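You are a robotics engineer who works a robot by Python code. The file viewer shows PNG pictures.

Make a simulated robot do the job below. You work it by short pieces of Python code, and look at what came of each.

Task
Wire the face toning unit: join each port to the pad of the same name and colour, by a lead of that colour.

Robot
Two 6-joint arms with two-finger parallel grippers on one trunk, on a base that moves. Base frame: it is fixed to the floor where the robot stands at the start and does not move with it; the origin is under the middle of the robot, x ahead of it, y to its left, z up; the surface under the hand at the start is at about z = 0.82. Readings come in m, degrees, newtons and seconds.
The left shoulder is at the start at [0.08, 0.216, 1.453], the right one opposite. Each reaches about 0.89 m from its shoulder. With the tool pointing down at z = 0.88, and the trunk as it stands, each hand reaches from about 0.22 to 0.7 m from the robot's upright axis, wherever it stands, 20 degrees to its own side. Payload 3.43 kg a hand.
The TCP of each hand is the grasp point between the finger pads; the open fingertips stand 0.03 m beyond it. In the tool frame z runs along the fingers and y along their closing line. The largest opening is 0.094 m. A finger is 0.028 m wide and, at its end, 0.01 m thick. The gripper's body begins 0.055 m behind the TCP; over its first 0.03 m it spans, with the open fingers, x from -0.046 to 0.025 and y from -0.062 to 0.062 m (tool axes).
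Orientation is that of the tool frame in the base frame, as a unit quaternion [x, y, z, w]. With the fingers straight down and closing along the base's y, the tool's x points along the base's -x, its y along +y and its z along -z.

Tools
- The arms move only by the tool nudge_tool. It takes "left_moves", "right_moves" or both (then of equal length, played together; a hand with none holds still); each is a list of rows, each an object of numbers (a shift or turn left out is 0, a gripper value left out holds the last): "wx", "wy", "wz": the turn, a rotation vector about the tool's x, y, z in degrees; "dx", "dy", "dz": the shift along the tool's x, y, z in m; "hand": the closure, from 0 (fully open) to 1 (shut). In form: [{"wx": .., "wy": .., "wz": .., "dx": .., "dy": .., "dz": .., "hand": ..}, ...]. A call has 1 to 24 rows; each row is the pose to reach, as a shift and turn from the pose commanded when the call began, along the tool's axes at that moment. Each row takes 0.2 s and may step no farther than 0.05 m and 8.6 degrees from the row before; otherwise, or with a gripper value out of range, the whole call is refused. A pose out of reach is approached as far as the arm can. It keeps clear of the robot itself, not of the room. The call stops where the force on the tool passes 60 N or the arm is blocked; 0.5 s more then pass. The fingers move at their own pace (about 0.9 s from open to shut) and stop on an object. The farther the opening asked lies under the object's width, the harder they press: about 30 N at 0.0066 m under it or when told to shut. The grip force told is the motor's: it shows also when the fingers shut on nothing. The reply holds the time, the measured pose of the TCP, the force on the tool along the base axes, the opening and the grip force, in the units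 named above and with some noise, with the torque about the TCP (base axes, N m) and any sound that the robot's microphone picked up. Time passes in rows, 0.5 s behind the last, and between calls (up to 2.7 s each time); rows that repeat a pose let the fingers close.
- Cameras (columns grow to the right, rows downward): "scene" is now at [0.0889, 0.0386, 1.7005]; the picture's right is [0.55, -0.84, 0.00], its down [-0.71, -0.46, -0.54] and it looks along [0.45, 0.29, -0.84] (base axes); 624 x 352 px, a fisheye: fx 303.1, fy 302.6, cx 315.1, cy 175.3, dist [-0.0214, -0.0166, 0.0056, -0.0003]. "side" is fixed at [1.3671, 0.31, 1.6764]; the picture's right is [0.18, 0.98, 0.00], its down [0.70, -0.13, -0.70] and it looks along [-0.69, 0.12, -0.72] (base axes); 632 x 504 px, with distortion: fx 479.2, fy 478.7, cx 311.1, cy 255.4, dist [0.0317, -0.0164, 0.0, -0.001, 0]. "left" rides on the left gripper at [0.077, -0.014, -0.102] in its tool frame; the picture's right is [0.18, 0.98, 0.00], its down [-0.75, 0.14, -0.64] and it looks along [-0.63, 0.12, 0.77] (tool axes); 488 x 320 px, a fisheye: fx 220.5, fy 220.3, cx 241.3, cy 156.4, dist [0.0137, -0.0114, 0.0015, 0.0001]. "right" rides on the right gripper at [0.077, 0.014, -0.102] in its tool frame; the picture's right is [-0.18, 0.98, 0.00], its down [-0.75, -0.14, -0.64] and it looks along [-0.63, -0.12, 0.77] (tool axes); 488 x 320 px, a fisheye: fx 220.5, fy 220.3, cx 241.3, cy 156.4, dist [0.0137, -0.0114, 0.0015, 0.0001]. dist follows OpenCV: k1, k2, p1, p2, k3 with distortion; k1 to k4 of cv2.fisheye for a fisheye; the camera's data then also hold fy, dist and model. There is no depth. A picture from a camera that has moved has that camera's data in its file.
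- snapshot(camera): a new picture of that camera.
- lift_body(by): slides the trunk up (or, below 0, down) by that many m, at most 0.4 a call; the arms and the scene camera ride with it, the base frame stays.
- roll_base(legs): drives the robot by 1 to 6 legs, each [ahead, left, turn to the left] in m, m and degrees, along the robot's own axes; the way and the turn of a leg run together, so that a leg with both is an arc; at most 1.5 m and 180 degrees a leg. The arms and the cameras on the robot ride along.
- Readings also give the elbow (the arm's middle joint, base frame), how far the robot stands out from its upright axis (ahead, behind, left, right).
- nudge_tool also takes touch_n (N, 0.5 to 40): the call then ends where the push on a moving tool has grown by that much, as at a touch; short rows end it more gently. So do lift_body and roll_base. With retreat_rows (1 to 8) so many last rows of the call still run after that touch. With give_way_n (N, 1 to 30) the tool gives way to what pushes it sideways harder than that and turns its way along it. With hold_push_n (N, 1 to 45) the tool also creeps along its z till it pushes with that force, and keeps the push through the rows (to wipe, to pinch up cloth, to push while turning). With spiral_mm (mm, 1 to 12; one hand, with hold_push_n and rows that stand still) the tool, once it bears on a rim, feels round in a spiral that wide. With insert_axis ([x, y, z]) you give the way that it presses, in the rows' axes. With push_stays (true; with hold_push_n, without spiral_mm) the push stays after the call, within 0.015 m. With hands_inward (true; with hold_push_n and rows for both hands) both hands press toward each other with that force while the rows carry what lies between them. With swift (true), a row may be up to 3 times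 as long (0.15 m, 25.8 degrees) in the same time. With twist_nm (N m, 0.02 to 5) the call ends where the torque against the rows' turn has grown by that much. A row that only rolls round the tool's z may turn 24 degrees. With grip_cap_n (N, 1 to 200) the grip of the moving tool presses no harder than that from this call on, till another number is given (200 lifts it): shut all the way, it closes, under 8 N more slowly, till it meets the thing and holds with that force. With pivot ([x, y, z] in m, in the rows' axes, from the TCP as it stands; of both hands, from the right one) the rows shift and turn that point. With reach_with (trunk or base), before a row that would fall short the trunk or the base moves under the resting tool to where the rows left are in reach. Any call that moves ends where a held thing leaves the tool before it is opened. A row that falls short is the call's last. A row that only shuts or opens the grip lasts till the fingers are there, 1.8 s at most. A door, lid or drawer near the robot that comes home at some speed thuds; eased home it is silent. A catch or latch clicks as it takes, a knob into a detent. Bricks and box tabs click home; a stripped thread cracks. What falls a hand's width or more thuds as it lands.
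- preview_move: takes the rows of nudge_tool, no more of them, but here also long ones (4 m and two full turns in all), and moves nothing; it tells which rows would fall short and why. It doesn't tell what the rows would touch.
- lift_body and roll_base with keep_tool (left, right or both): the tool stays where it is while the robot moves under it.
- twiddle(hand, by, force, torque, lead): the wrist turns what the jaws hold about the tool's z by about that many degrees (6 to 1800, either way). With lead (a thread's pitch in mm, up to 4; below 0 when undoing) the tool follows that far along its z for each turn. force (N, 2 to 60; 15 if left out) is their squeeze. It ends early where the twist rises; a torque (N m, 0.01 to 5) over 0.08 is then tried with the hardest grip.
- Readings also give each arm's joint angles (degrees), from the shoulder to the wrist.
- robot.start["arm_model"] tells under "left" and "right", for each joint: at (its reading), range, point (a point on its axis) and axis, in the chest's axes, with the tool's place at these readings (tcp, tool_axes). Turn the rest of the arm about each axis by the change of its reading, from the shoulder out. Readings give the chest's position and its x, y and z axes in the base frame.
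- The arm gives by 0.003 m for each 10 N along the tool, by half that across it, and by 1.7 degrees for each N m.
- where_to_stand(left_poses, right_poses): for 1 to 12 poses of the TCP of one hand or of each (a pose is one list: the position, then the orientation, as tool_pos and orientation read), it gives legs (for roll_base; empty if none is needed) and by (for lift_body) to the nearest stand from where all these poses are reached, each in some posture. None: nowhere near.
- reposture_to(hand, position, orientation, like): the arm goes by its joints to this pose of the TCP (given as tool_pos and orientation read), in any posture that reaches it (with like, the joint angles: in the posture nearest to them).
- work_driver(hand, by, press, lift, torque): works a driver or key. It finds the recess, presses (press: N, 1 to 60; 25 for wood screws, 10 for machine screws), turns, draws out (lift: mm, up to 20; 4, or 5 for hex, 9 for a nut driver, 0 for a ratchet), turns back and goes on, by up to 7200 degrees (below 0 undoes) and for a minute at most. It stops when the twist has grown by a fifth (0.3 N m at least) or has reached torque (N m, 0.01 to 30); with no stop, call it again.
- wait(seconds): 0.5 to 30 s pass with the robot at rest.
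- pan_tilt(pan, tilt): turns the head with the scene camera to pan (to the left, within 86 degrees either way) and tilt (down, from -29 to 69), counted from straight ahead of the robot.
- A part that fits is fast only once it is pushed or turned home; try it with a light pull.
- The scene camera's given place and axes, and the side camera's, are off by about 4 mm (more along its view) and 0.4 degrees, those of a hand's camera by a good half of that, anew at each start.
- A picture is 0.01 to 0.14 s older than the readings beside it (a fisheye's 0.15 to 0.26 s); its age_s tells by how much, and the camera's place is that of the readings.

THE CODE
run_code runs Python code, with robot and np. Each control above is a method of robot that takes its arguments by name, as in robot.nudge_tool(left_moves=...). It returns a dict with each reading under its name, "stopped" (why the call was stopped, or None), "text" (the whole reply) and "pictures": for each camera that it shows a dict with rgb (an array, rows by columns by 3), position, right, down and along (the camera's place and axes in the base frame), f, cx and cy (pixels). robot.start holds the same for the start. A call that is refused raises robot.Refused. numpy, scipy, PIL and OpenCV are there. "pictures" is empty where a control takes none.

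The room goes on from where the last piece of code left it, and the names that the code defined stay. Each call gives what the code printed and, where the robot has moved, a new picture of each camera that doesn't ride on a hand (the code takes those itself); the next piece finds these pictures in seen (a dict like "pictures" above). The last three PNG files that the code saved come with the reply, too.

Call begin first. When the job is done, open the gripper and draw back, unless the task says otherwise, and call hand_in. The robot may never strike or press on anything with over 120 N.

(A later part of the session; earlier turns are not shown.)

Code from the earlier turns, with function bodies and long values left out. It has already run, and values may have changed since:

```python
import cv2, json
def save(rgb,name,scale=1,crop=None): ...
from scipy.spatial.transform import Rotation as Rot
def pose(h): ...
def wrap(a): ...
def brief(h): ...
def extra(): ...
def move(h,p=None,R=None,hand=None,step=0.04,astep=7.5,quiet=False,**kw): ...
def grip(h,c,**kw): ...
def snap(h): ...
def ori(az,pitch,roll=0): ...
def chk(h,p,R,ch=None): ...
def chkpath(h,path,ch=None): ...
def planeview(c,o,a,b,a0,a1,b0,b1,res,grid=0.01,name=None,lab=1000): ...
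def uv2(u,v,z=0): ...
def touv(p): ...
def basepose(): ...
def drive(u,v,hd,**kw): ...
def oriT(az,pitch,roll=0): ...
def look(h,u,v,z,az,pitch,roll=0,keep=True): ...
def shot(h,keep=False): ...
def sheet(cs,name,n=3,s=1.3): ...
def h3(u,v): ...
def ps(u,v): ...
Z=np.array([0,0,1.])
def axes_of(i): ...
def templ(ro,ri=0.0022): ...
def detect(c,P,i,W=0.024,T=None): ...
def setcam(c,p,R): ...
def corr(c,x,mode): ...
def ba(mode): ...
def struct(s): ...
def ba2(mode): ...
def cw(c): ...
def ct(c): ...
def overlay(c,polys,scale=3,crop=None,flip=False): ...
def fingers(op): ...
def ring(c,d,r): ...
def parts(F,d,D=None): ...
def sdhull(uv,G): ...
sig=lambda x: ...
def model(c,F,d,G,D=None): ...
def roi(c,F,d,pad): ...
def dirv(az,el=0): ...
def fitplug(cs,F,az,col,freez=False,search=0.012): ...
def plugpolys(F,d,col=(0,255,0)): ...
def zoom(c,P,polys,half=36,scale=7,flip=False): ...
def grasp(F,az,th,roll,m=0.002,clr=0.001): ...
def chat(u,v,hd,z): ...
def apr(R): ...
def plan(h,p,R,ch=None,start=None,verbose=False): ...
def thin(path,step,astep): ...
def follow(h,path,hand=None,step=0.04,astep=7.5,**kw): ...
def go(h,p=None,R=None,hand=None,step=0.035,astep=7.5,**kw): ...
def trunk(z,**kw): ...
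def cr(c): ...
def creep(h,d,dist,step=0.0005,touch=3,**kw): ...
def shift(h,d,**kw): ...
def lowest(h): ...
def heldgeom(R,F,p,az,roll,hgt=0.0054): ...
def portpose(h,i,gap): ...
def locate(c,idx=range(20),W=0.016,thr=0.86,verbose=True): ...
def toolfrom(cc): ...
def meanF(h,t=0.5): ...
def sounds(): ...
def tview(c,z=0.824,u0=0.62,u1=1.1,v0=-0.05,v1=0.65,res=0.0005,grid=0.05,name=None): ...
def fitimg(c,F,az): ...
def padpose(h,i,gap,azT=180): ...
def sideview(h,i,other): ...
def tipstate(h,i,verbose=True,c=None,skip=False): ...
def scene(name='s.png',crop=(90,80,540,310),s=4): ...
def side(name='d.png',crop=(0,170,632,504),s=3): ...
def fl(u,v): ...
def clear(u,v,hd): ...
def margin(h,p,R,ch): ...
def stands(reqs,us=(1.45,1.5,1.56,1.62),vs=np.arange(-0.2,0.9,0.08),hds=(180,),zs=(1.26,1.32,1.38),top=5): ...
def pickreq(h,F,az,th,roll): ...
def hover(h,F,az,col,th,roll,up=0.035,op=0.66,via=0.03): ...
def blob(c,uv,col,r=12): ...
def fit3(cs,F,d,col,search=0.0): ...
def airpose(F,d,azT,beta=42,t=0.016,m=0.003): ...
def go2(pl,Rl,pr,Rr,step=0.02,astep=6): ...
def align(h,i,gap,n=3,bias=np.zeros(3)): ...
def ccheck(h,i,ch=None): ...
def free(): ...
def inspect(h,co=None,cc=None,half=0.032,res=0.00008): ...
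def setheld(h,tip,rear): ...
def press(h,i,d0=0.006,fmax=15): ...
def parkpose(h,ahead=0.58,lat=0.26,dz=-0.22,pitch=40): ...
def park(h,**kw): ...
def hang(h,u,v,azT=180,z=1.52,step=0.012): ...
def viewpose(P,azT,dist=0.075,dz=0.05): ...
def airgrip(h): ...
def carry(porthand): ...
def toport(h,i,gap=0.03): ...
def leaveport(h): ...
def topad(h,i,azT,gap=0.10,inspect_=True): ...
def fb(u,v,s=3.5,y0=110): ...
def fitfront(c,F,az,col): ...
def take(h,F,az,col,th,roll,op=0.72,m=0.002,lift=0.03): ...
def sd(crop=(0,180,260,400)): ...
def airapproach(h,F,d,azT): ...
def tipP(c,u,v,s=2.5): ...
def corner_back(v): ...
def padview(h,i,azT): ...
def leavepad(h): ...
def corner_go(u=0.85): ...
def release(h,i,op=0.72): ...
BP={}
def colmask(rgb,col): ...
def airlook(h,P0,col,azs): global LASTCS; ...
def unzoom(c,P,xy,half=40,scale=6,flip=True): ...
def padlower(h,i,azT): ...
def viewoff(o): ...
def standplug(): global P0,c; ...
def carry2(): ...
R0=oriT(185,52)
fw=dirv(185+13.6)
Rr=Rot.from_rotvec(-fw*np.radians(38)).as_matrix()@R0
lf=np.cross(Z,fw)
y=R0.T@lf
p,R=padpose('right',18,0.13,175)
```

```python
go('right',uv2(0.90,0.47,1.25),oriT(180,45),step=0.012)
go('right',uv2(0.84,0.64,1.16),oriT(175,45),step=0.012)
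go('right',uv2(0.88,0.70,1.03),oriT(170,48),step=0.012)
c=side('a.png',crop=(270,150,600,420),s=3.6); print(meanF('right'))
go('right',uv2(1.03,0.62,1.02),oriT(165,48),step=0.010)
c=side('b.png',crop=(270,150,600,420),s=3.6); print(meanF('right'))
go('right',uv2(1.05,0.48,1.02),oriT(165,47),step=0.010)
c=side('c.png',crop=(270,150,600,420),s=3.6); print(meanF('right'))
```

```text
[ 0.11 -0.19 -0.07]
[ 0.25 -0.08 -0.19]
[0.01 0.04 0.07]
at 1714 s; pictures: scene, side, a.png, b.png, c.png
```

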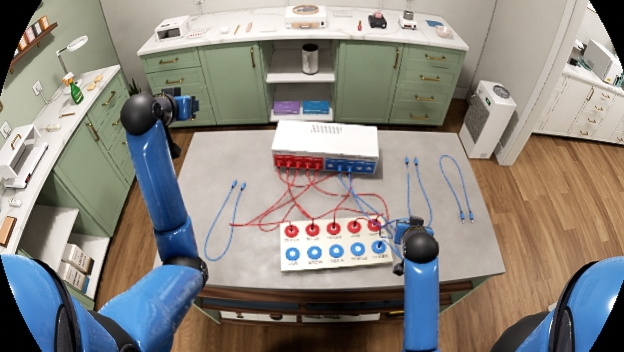

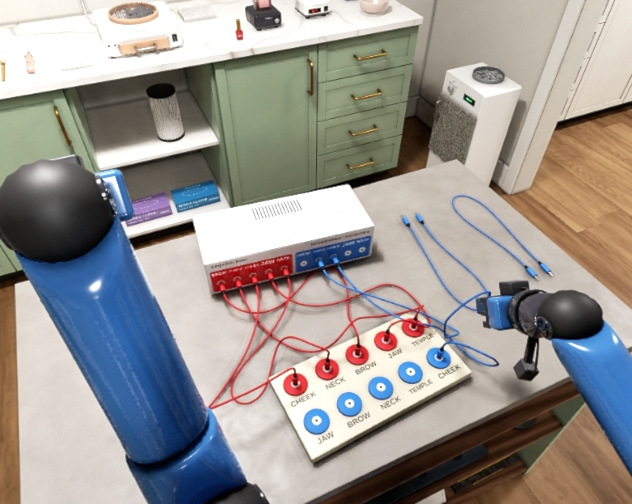

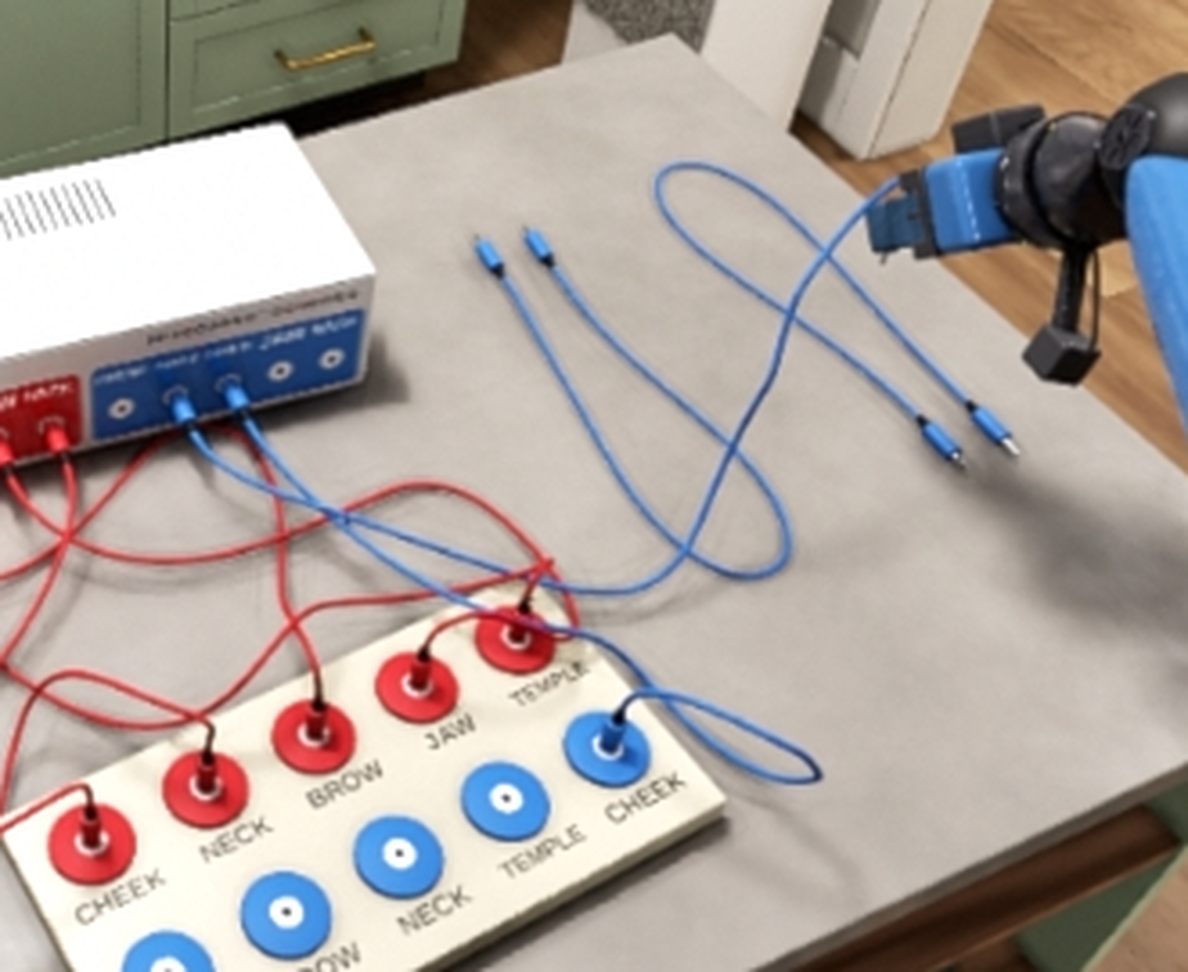

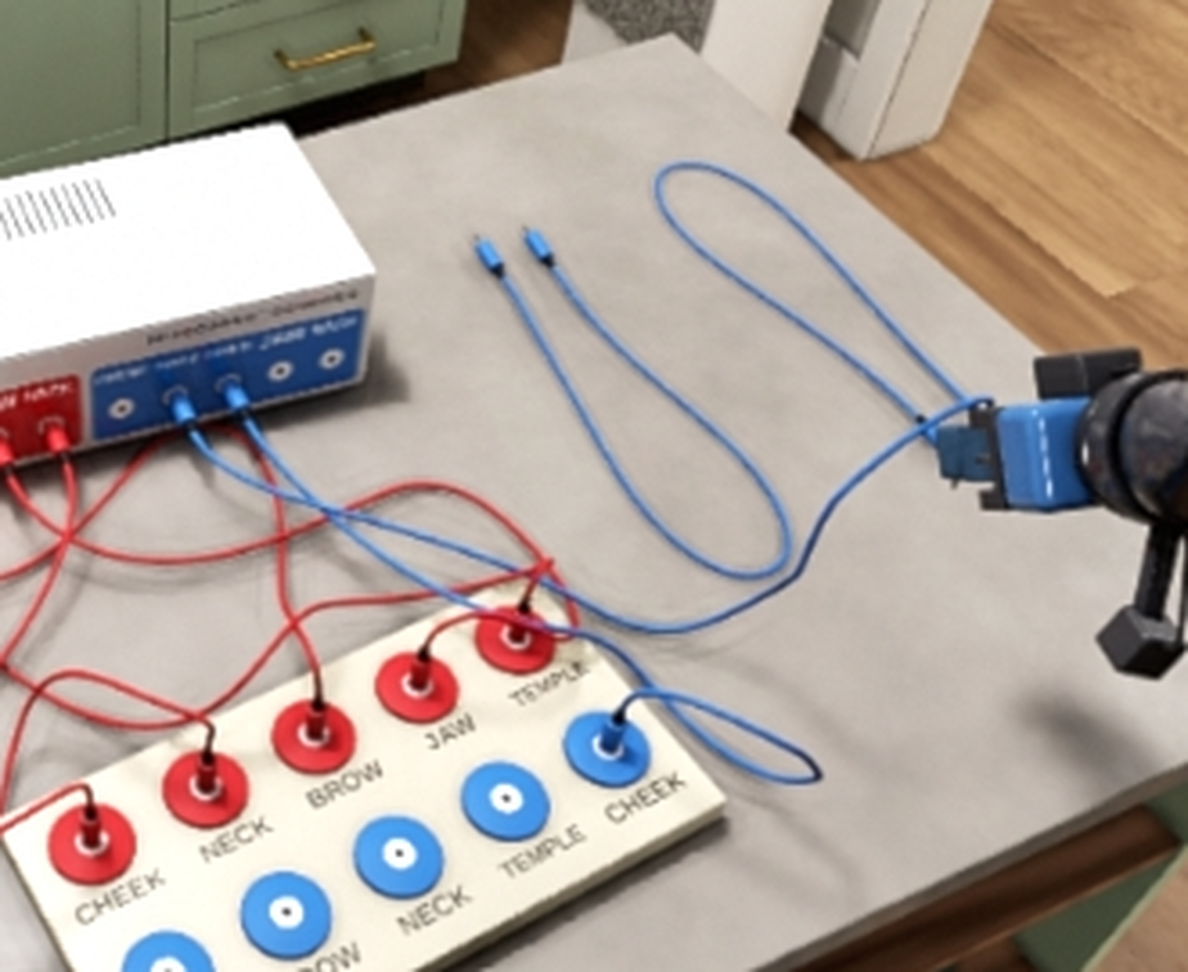

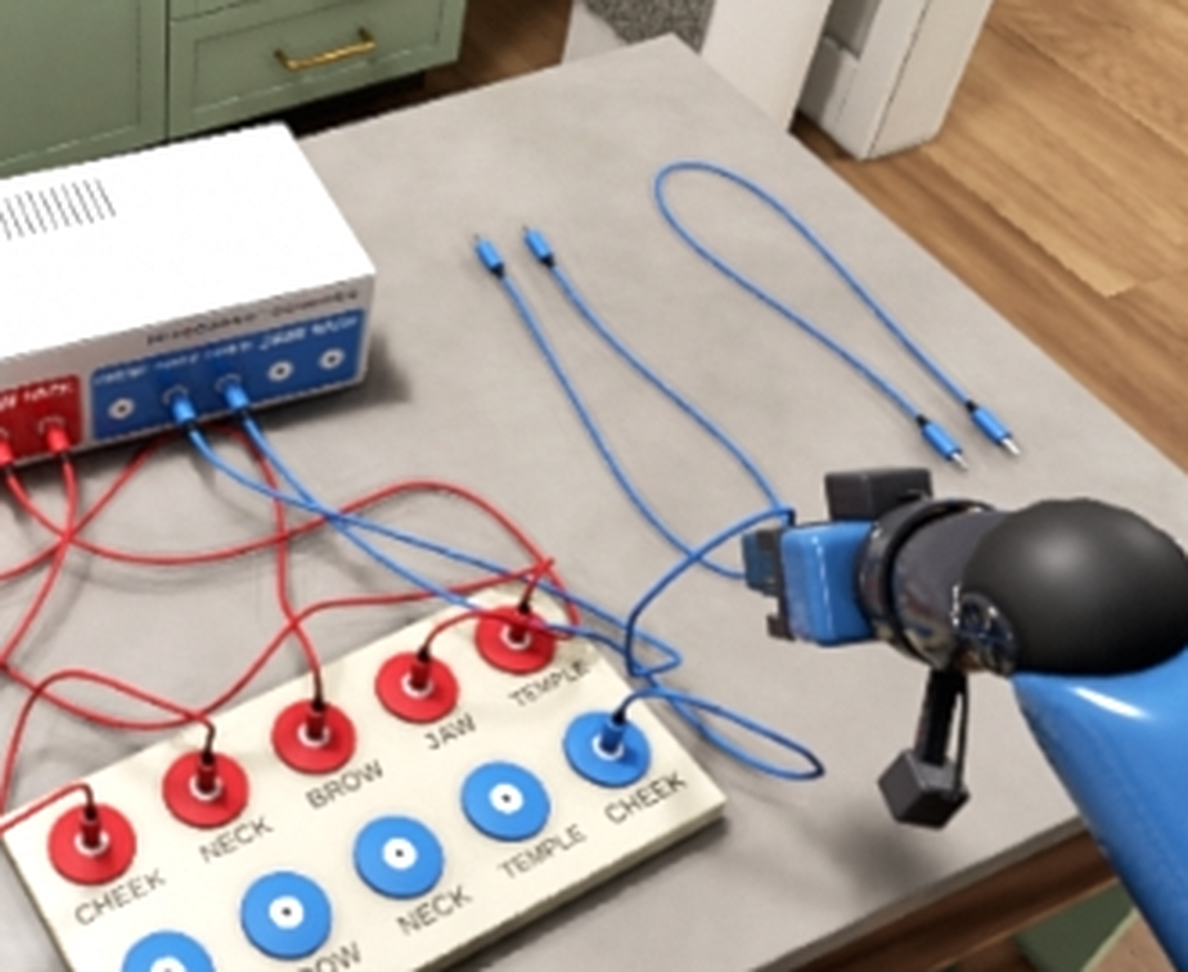

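```python
p,R=padpose('right',18,0.125,165)
go('right',p,R,step=0.008)
trunk(1.36,keep_tool='right')
c=side('c.png',crop=(270,150,600,420),s=3.6)
padview('right',18,165)
```

```text
(np.float64(22.6), array([-18.,  26.,   0.,  92.,  37., -92., -50.]))
no sockets seen
no sockets seen
gap 124.5 lateral [ 0.4 -1.2  0. ] tilt 0.2
right view dist 0.194 off-normal 22
at 1725 s; pictures: scene, side, c.png, a.png, b.png
```

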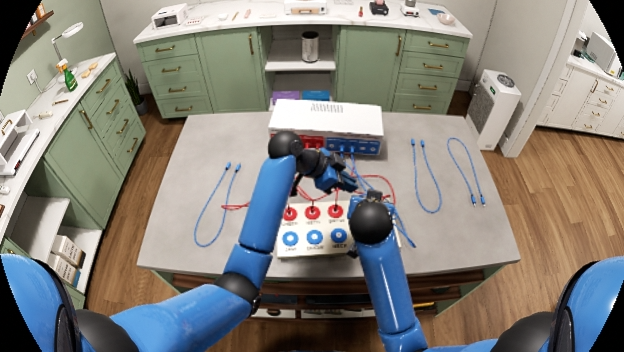

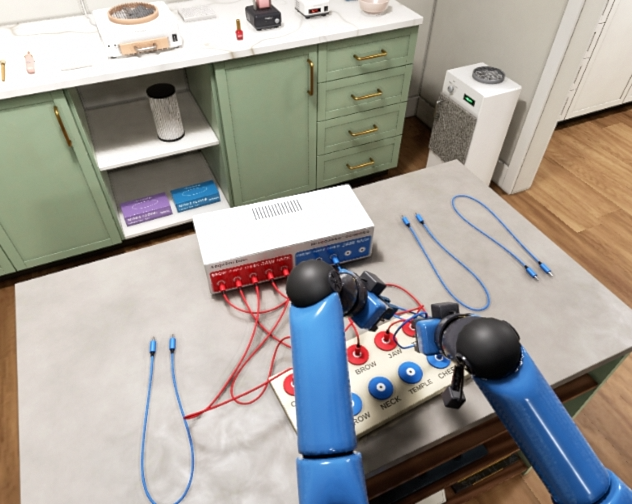

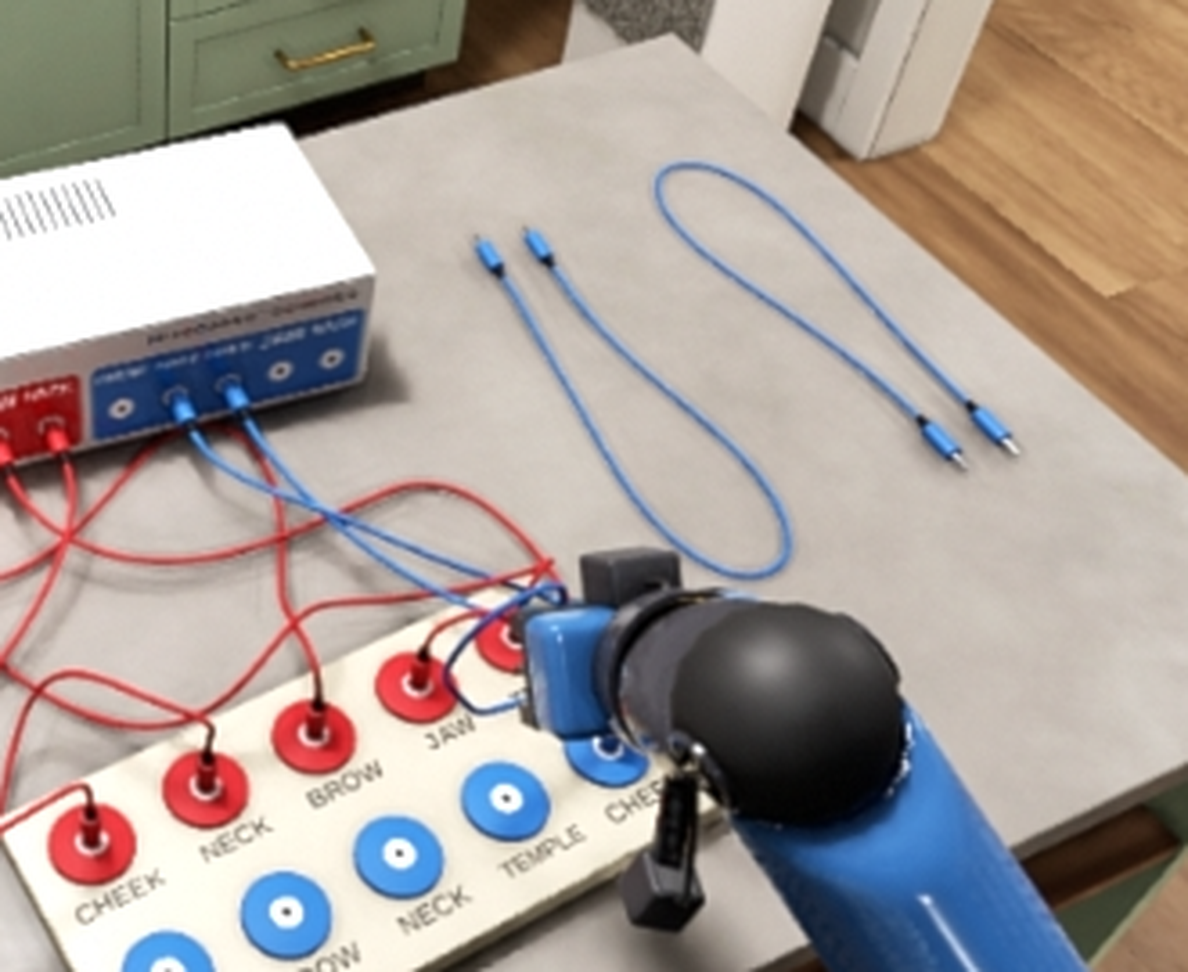

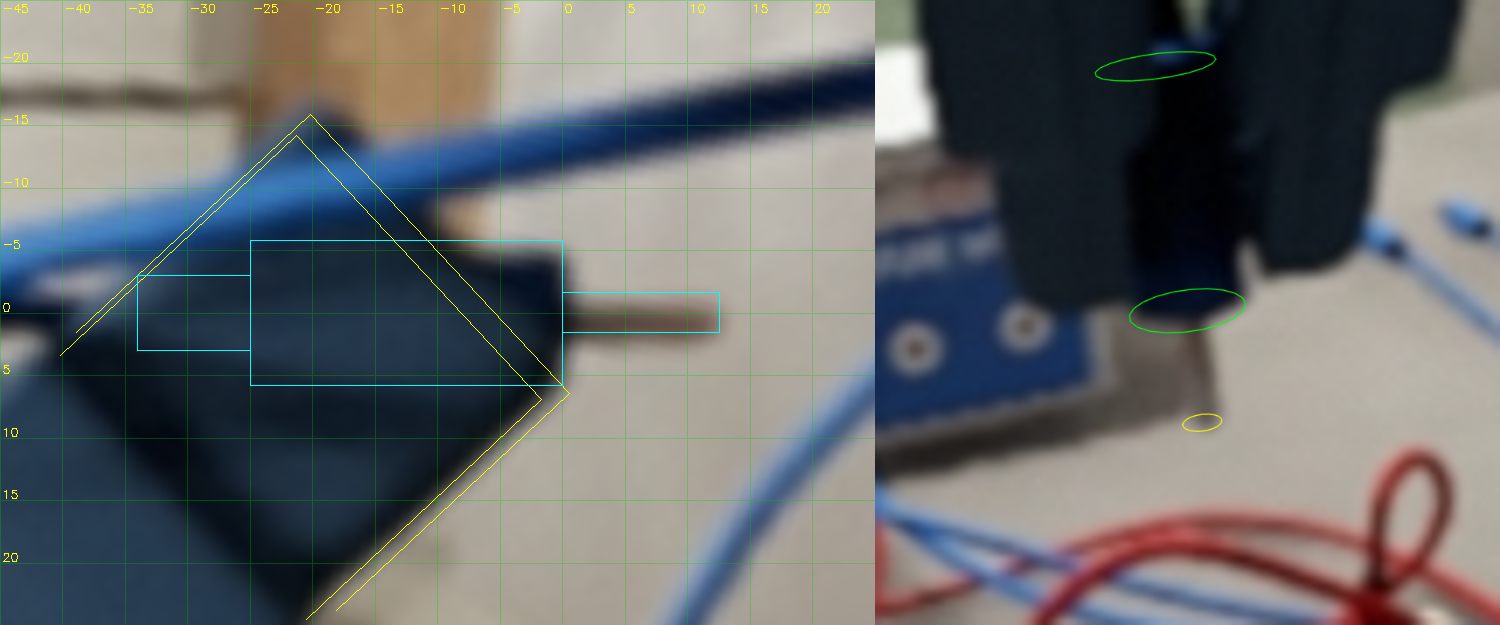

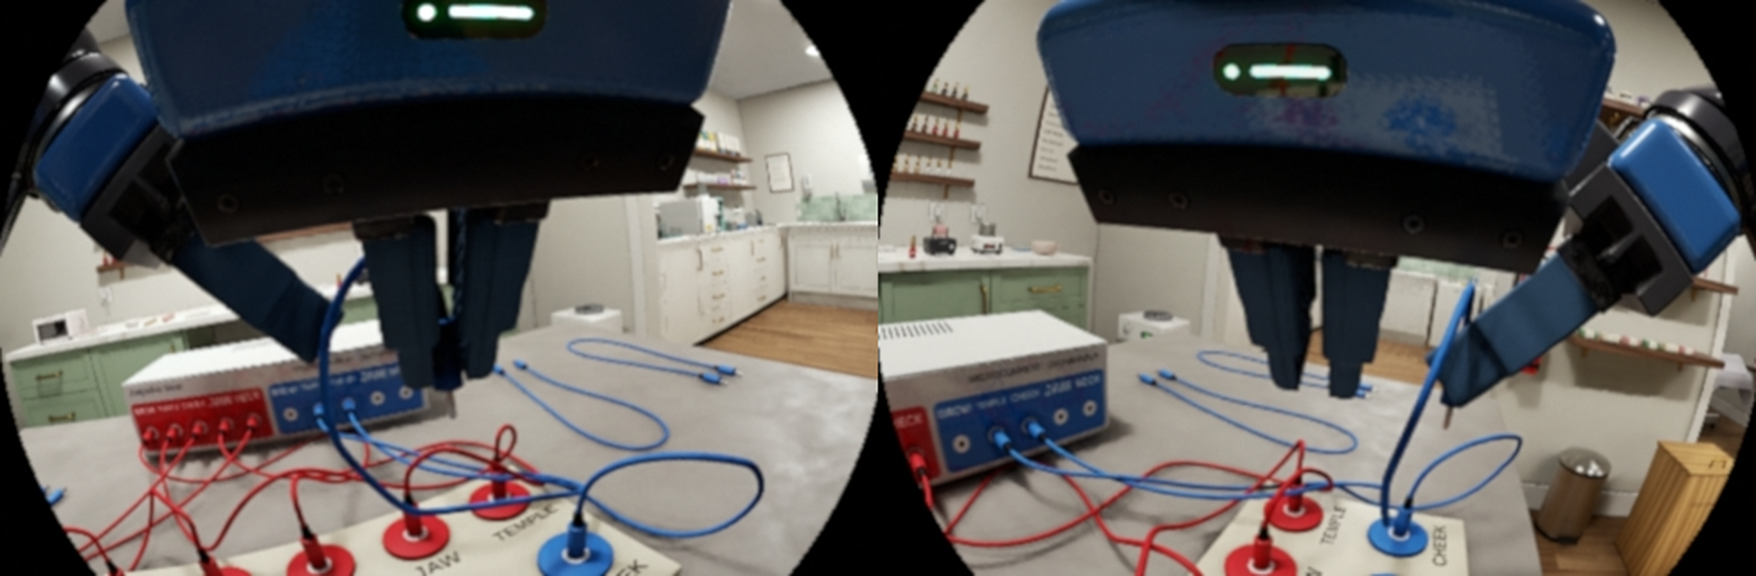

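```python
setheld('right',(11.9,1.1),(-42,0.5))
viewoff('left')
print(chk('right',*padpose('right',18,0.11,135)),chk('right',*padpose('right',18,-0.015,135)))
p,R=padpose('right',18,0.11,135); go('right',p,R,step=0.008)
c=side('a.png',crop=(270,150,600,420),s=3.6)
p,R=padpose('right',18,0.02,135); go('right',p,R,step=0.008)
c=side('b.png',crop=(270,150,600,420),s=3.6)
save(shot('right')['rgb'][::-1,::-1],'c.png',2.5)
```

```text
(array([0.011 , 0.    , 0.0368]), array([0.6901, 0.    , 0.7237])) turn 0.6
(np.float64(11.1), array([ -30.,    9.,    0.,  114.,  -43., -104.,   57.])) (np.float64(27.5), array([-30.,   4.,   0.,  97., -42., -88.,  71.]))
at 1735 s; pictures: scene, side, a.png, b.png, c.png
```

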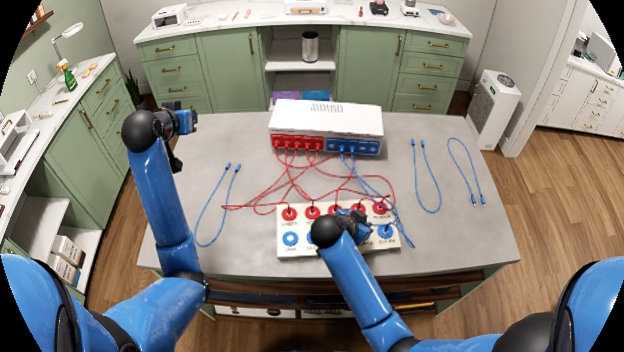

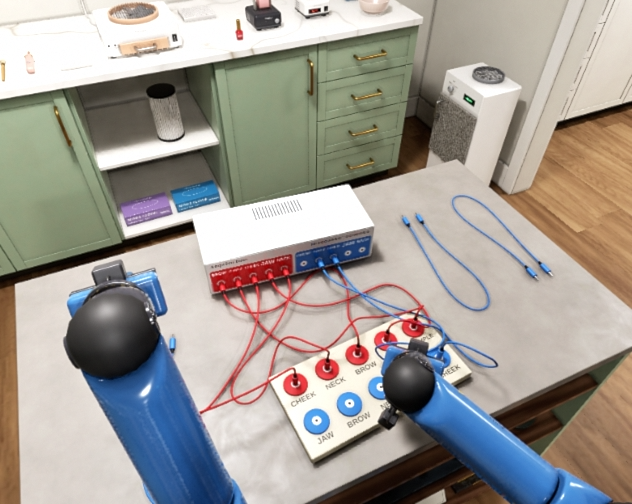

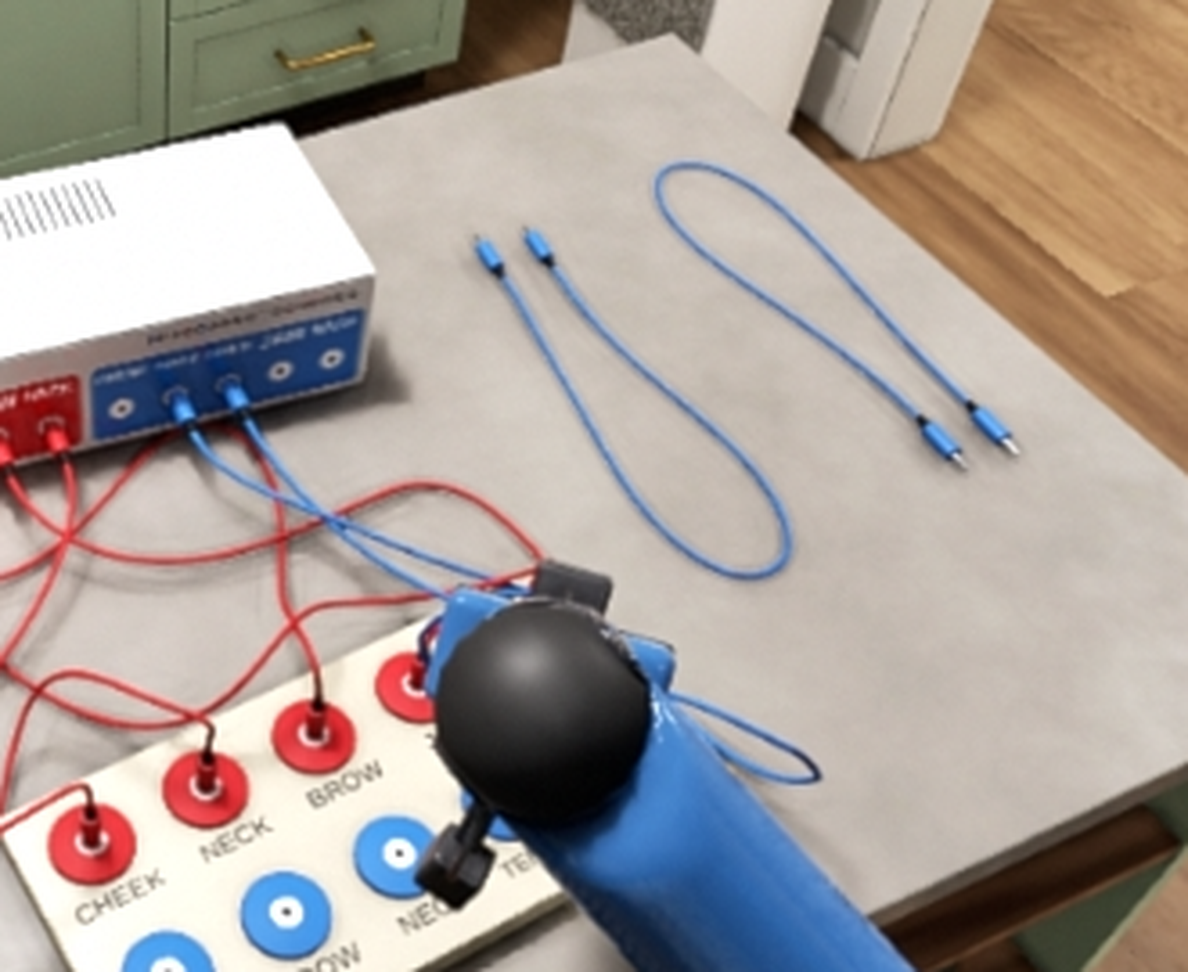

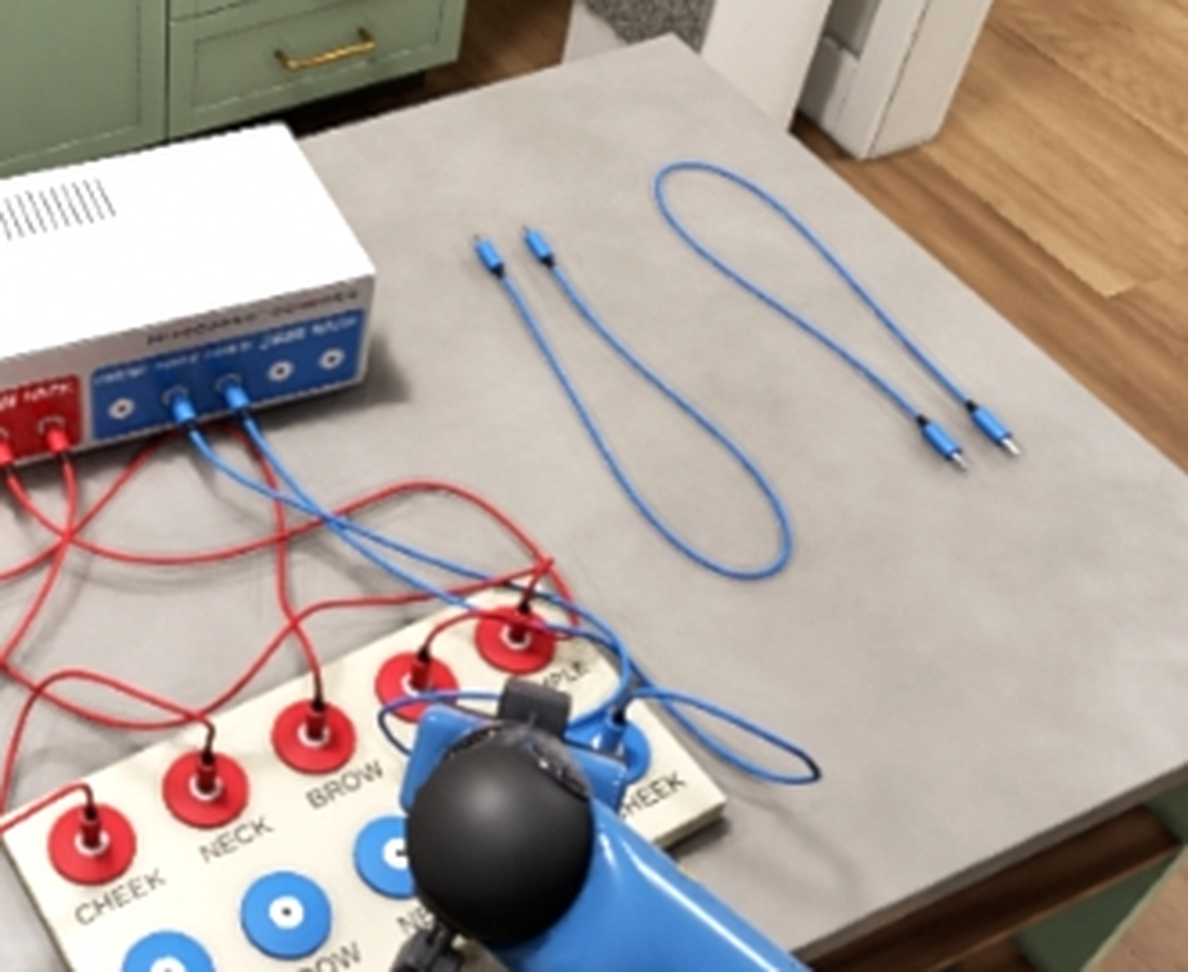

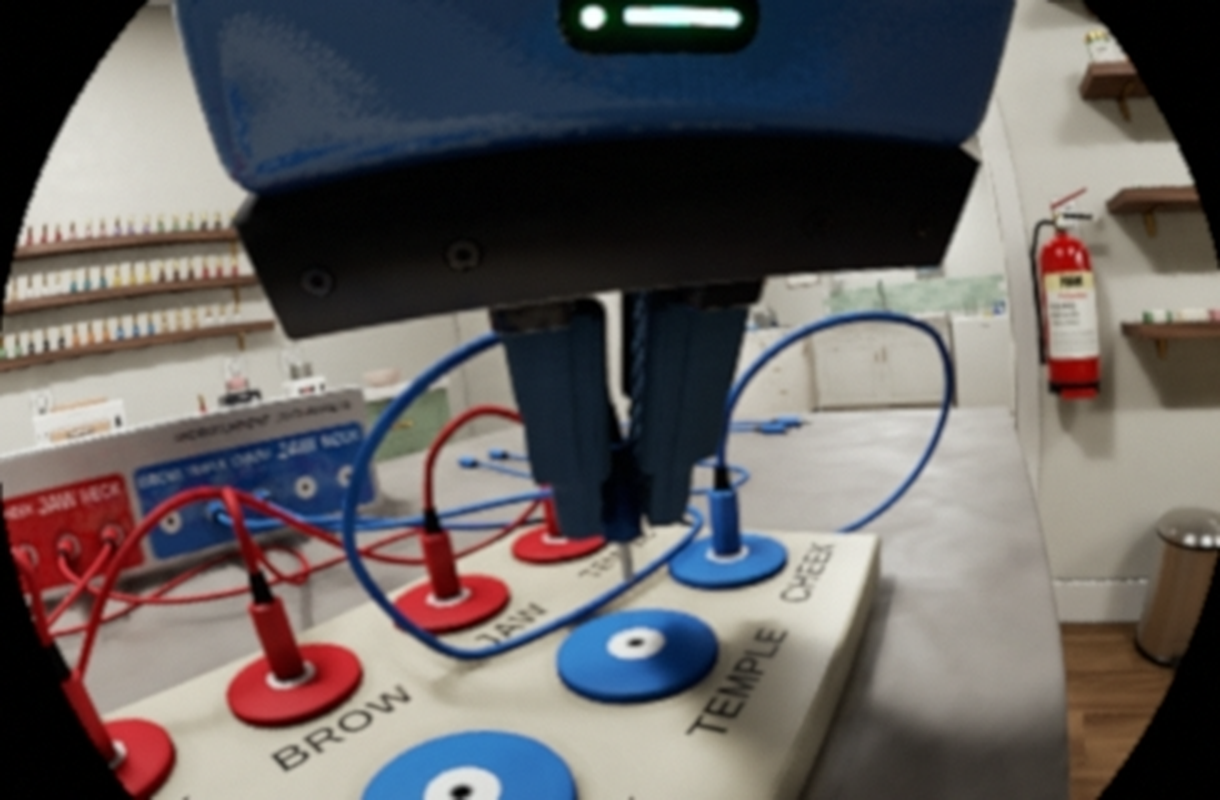

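```python
align('right',18,0.005,4)
im,cc,_=sideview('right',18,None); save(im,'a.png',0.8)
ok=press('right',18)
im,cc,_=sideview('right',18,None); save(im,'b.png',0.8); save(cc['rgb'][::-1,::-1],'c.png',2.5)
```

```text
sockets [18] shift mm [ 0.6  0.6 -0.3] rms px 0.01
gap 21.3 lateral [0.5 0.2 0. ] tilt 0.2
sockets [17] shift mm [ 0.1 -0.3 -0.3] rms px 0.00
gap 4.2 lateral [-0.4  0.8  0. ] tilt 0.1
sockets [17, 18] shift mm [0.4 0.3 0.3] rms px 0.09
gap 5.0 lateral [ 0.1 -0.2  0. ] tilt 0.1
sockets [17, 18] shift mm [0.4 0.3 0.3] rms px 0.06
gap 5.1 lateral [ 0.1 -0.2  0. ] tilt 0.1
  enter gap -3.5 Fn 3.1 side [-2.4  2.4  0. ]  []
  push gap -8.5 Fn 8.8 side [-2.5  3.   0. ]  []
  push gap -13.6 Fn 1.1 side [-1.8  1.6  0. ] touch ['heard: snap']
  ease gap -13.5 Fn 0.2 side [-2.8  2.3  0. ]  []
  ease gap -13.5 Fn -0.8 side [-2.6  1.8  0. ]  []
  ease gap -13.2 Fn -4.7 side [-2.6  1.2  0. ]  []
HOLDS
sockets [17] shift mm [ 0.6  0.9 -0.7] rms px 0.01
gap -13.5 lateral [-0.6  0.4  0. ] tilt 0.4
at 1759 s; pictures: scene, side, a.png, b.png, c.png
```

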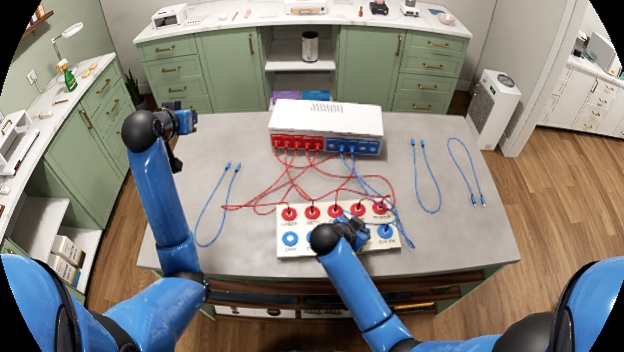

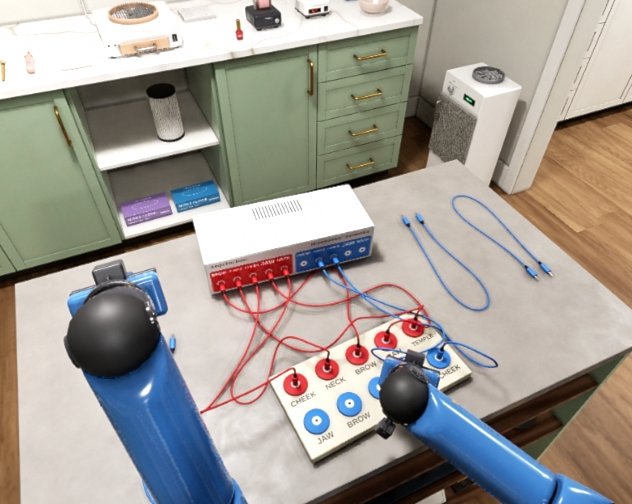

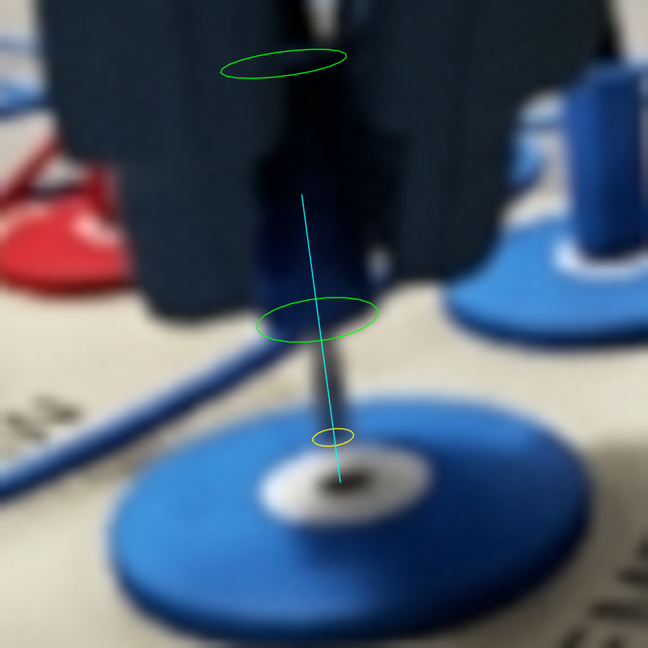

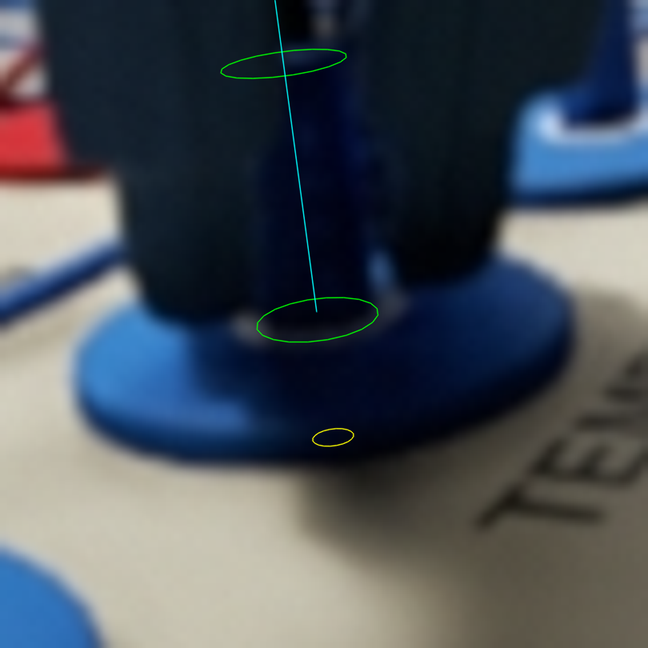

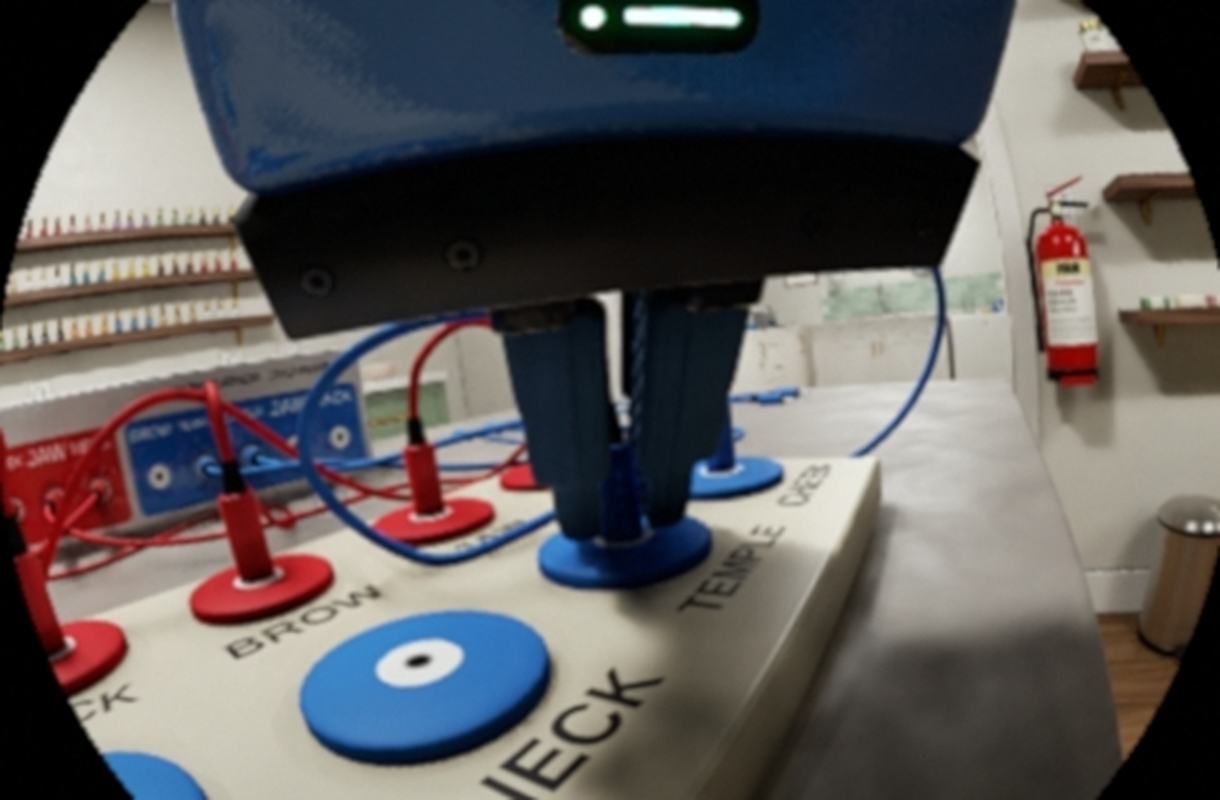

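```python
save(release('right',18),'a.png',0.8)
shift('right',uv2(0.025,-0.015,0.01),step=0.012)
shift('right',uv2(0.0,0.0,0.06),step=0.015)
save(shot('right')['rgb'][::-1,::-1],'b.png',2.5)
go('right',pose('right')[0]+Z*0.09,oriT(165,35))
trunk(1.42)
park('right',ahead=0.6,lat=0.33,dz=-0.17,pitch=33); park('left',ahead=0.6,lat=0.30,dz=-0.2,pitch=35)
c=scene()
```

```text
released 18 []
at 1771 s; pictures: scene, side, a.png, b.png, s.png
```

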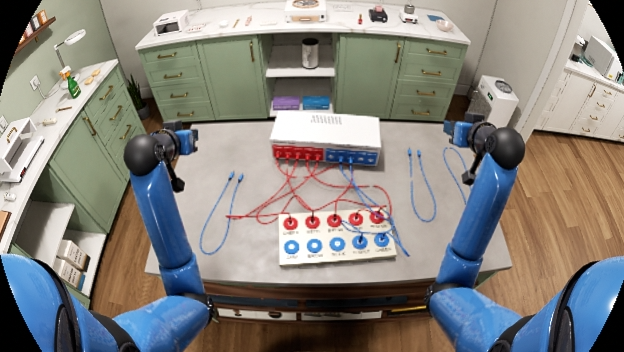

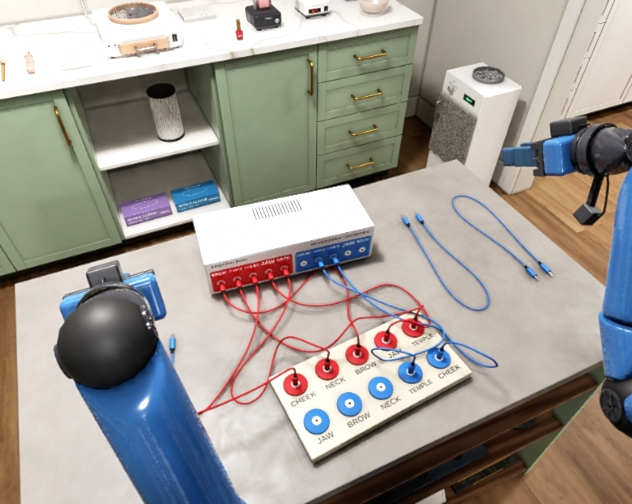

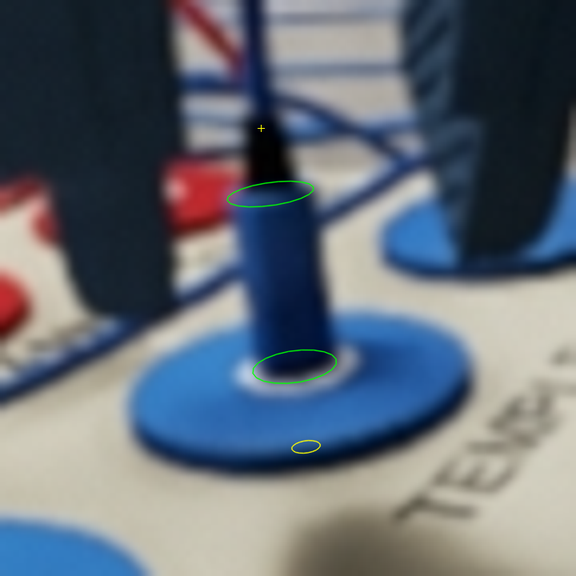

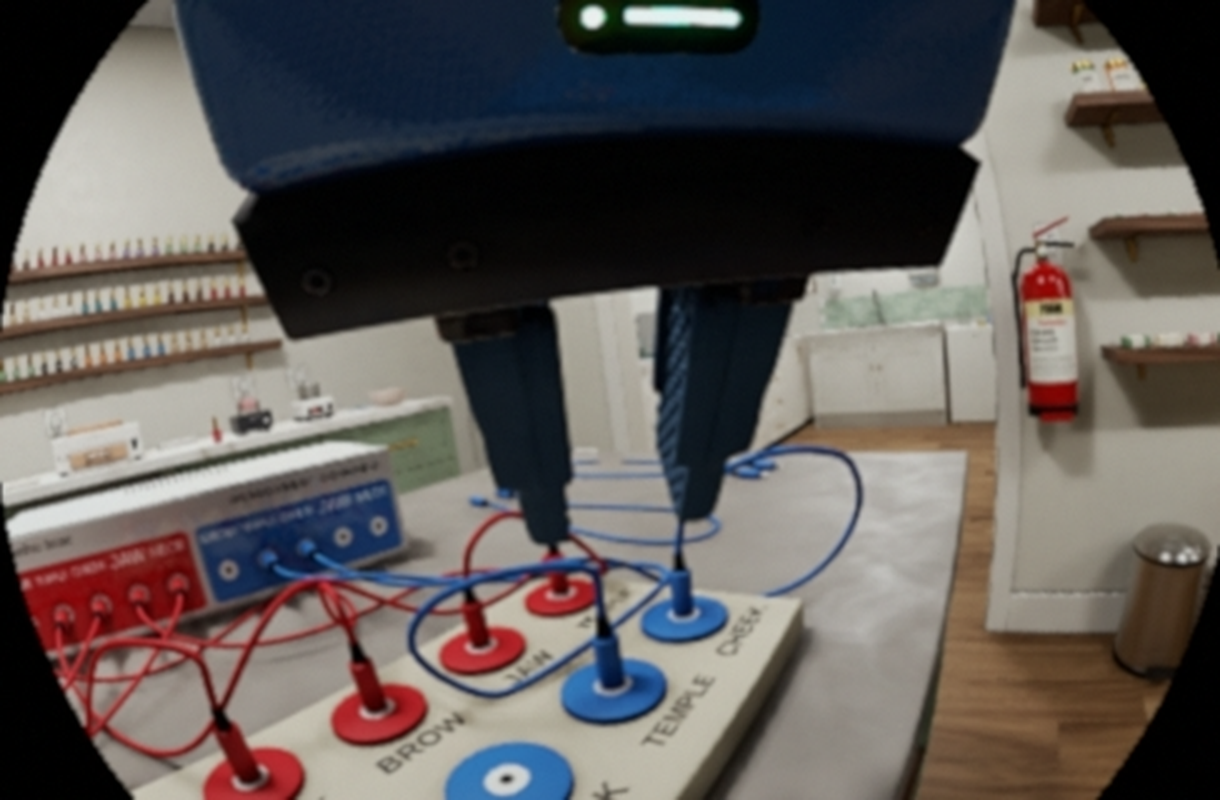

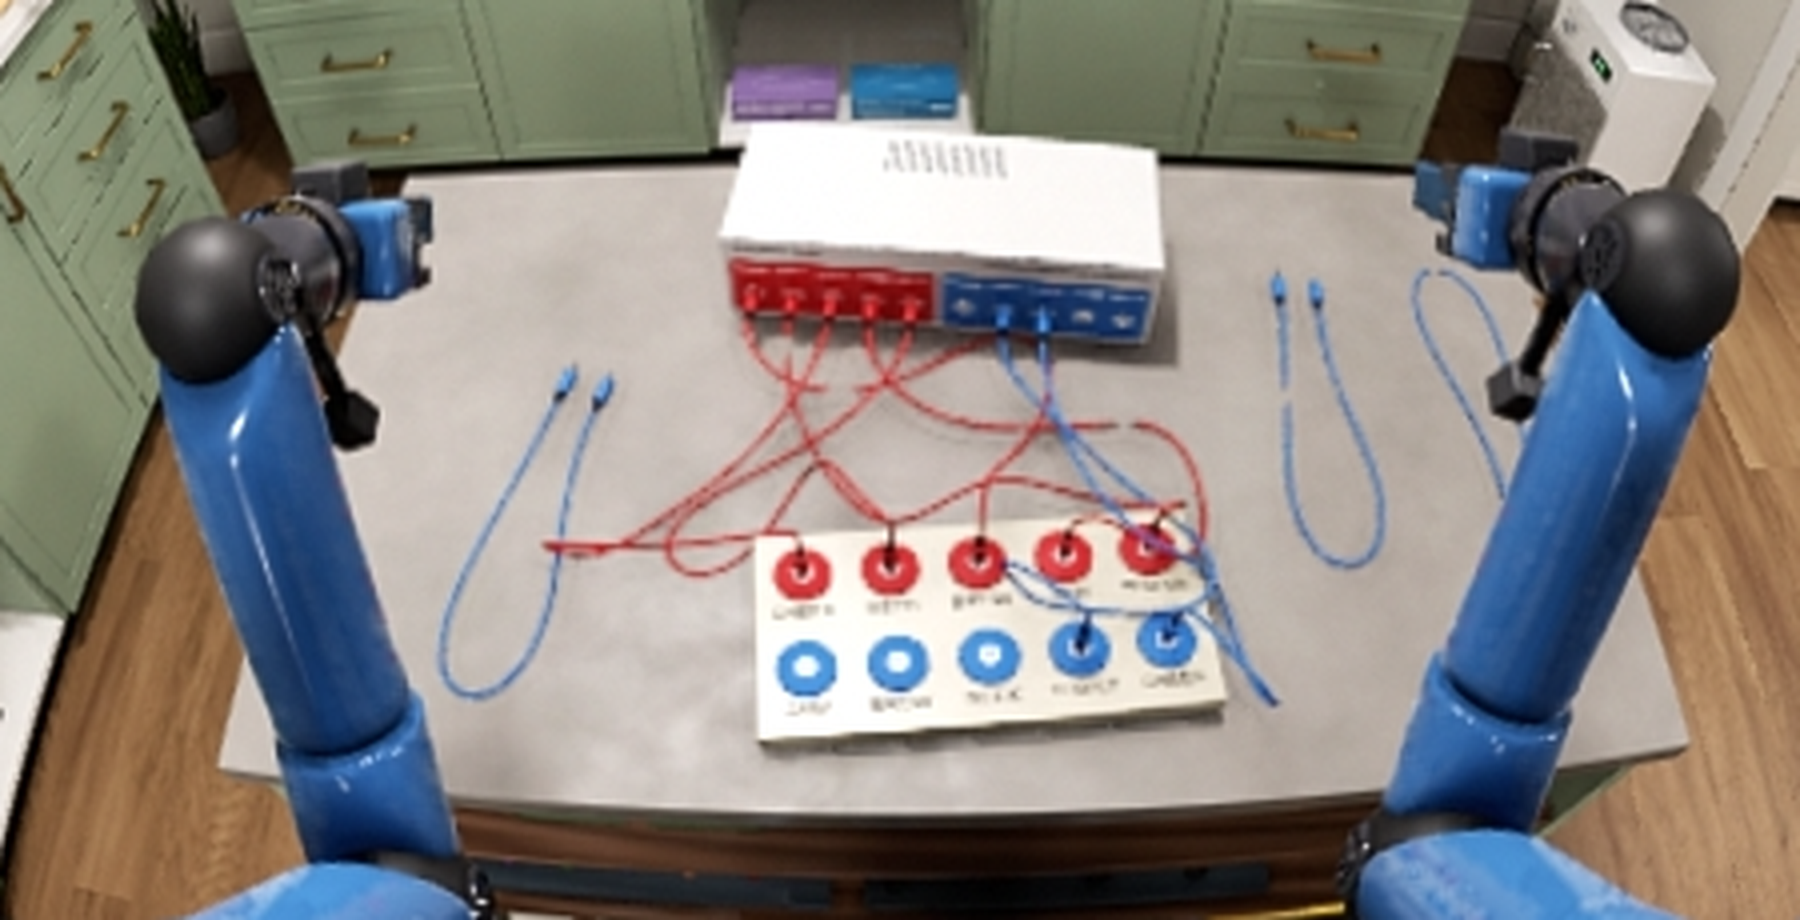

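```python
drive(1.47,0.06,180); trunk(1.29)
F,az=BP['B1r']
F,az,c=hover('left',F,az,'b',70,0,via=0.04)
save(np.hstack([fitimg(c,F,az),cv2.resize(c['rgb'][::-1,::-1],(976,640))]),'a.png'); print(touv(F))
```

```text
>> stops so far: 1
base [  1.471   0.066 179.974] odo [1.4107, 0.4009, -166.3] chest [1.4141, 0.4099, 1.4203] stop None
plug [0.7388 0.1283 0.827 ] az 179.1 err 0.15
[ 0.7483 -0.049   0.827 ]
at 1778 s; pictures: scene, side, a.png
```

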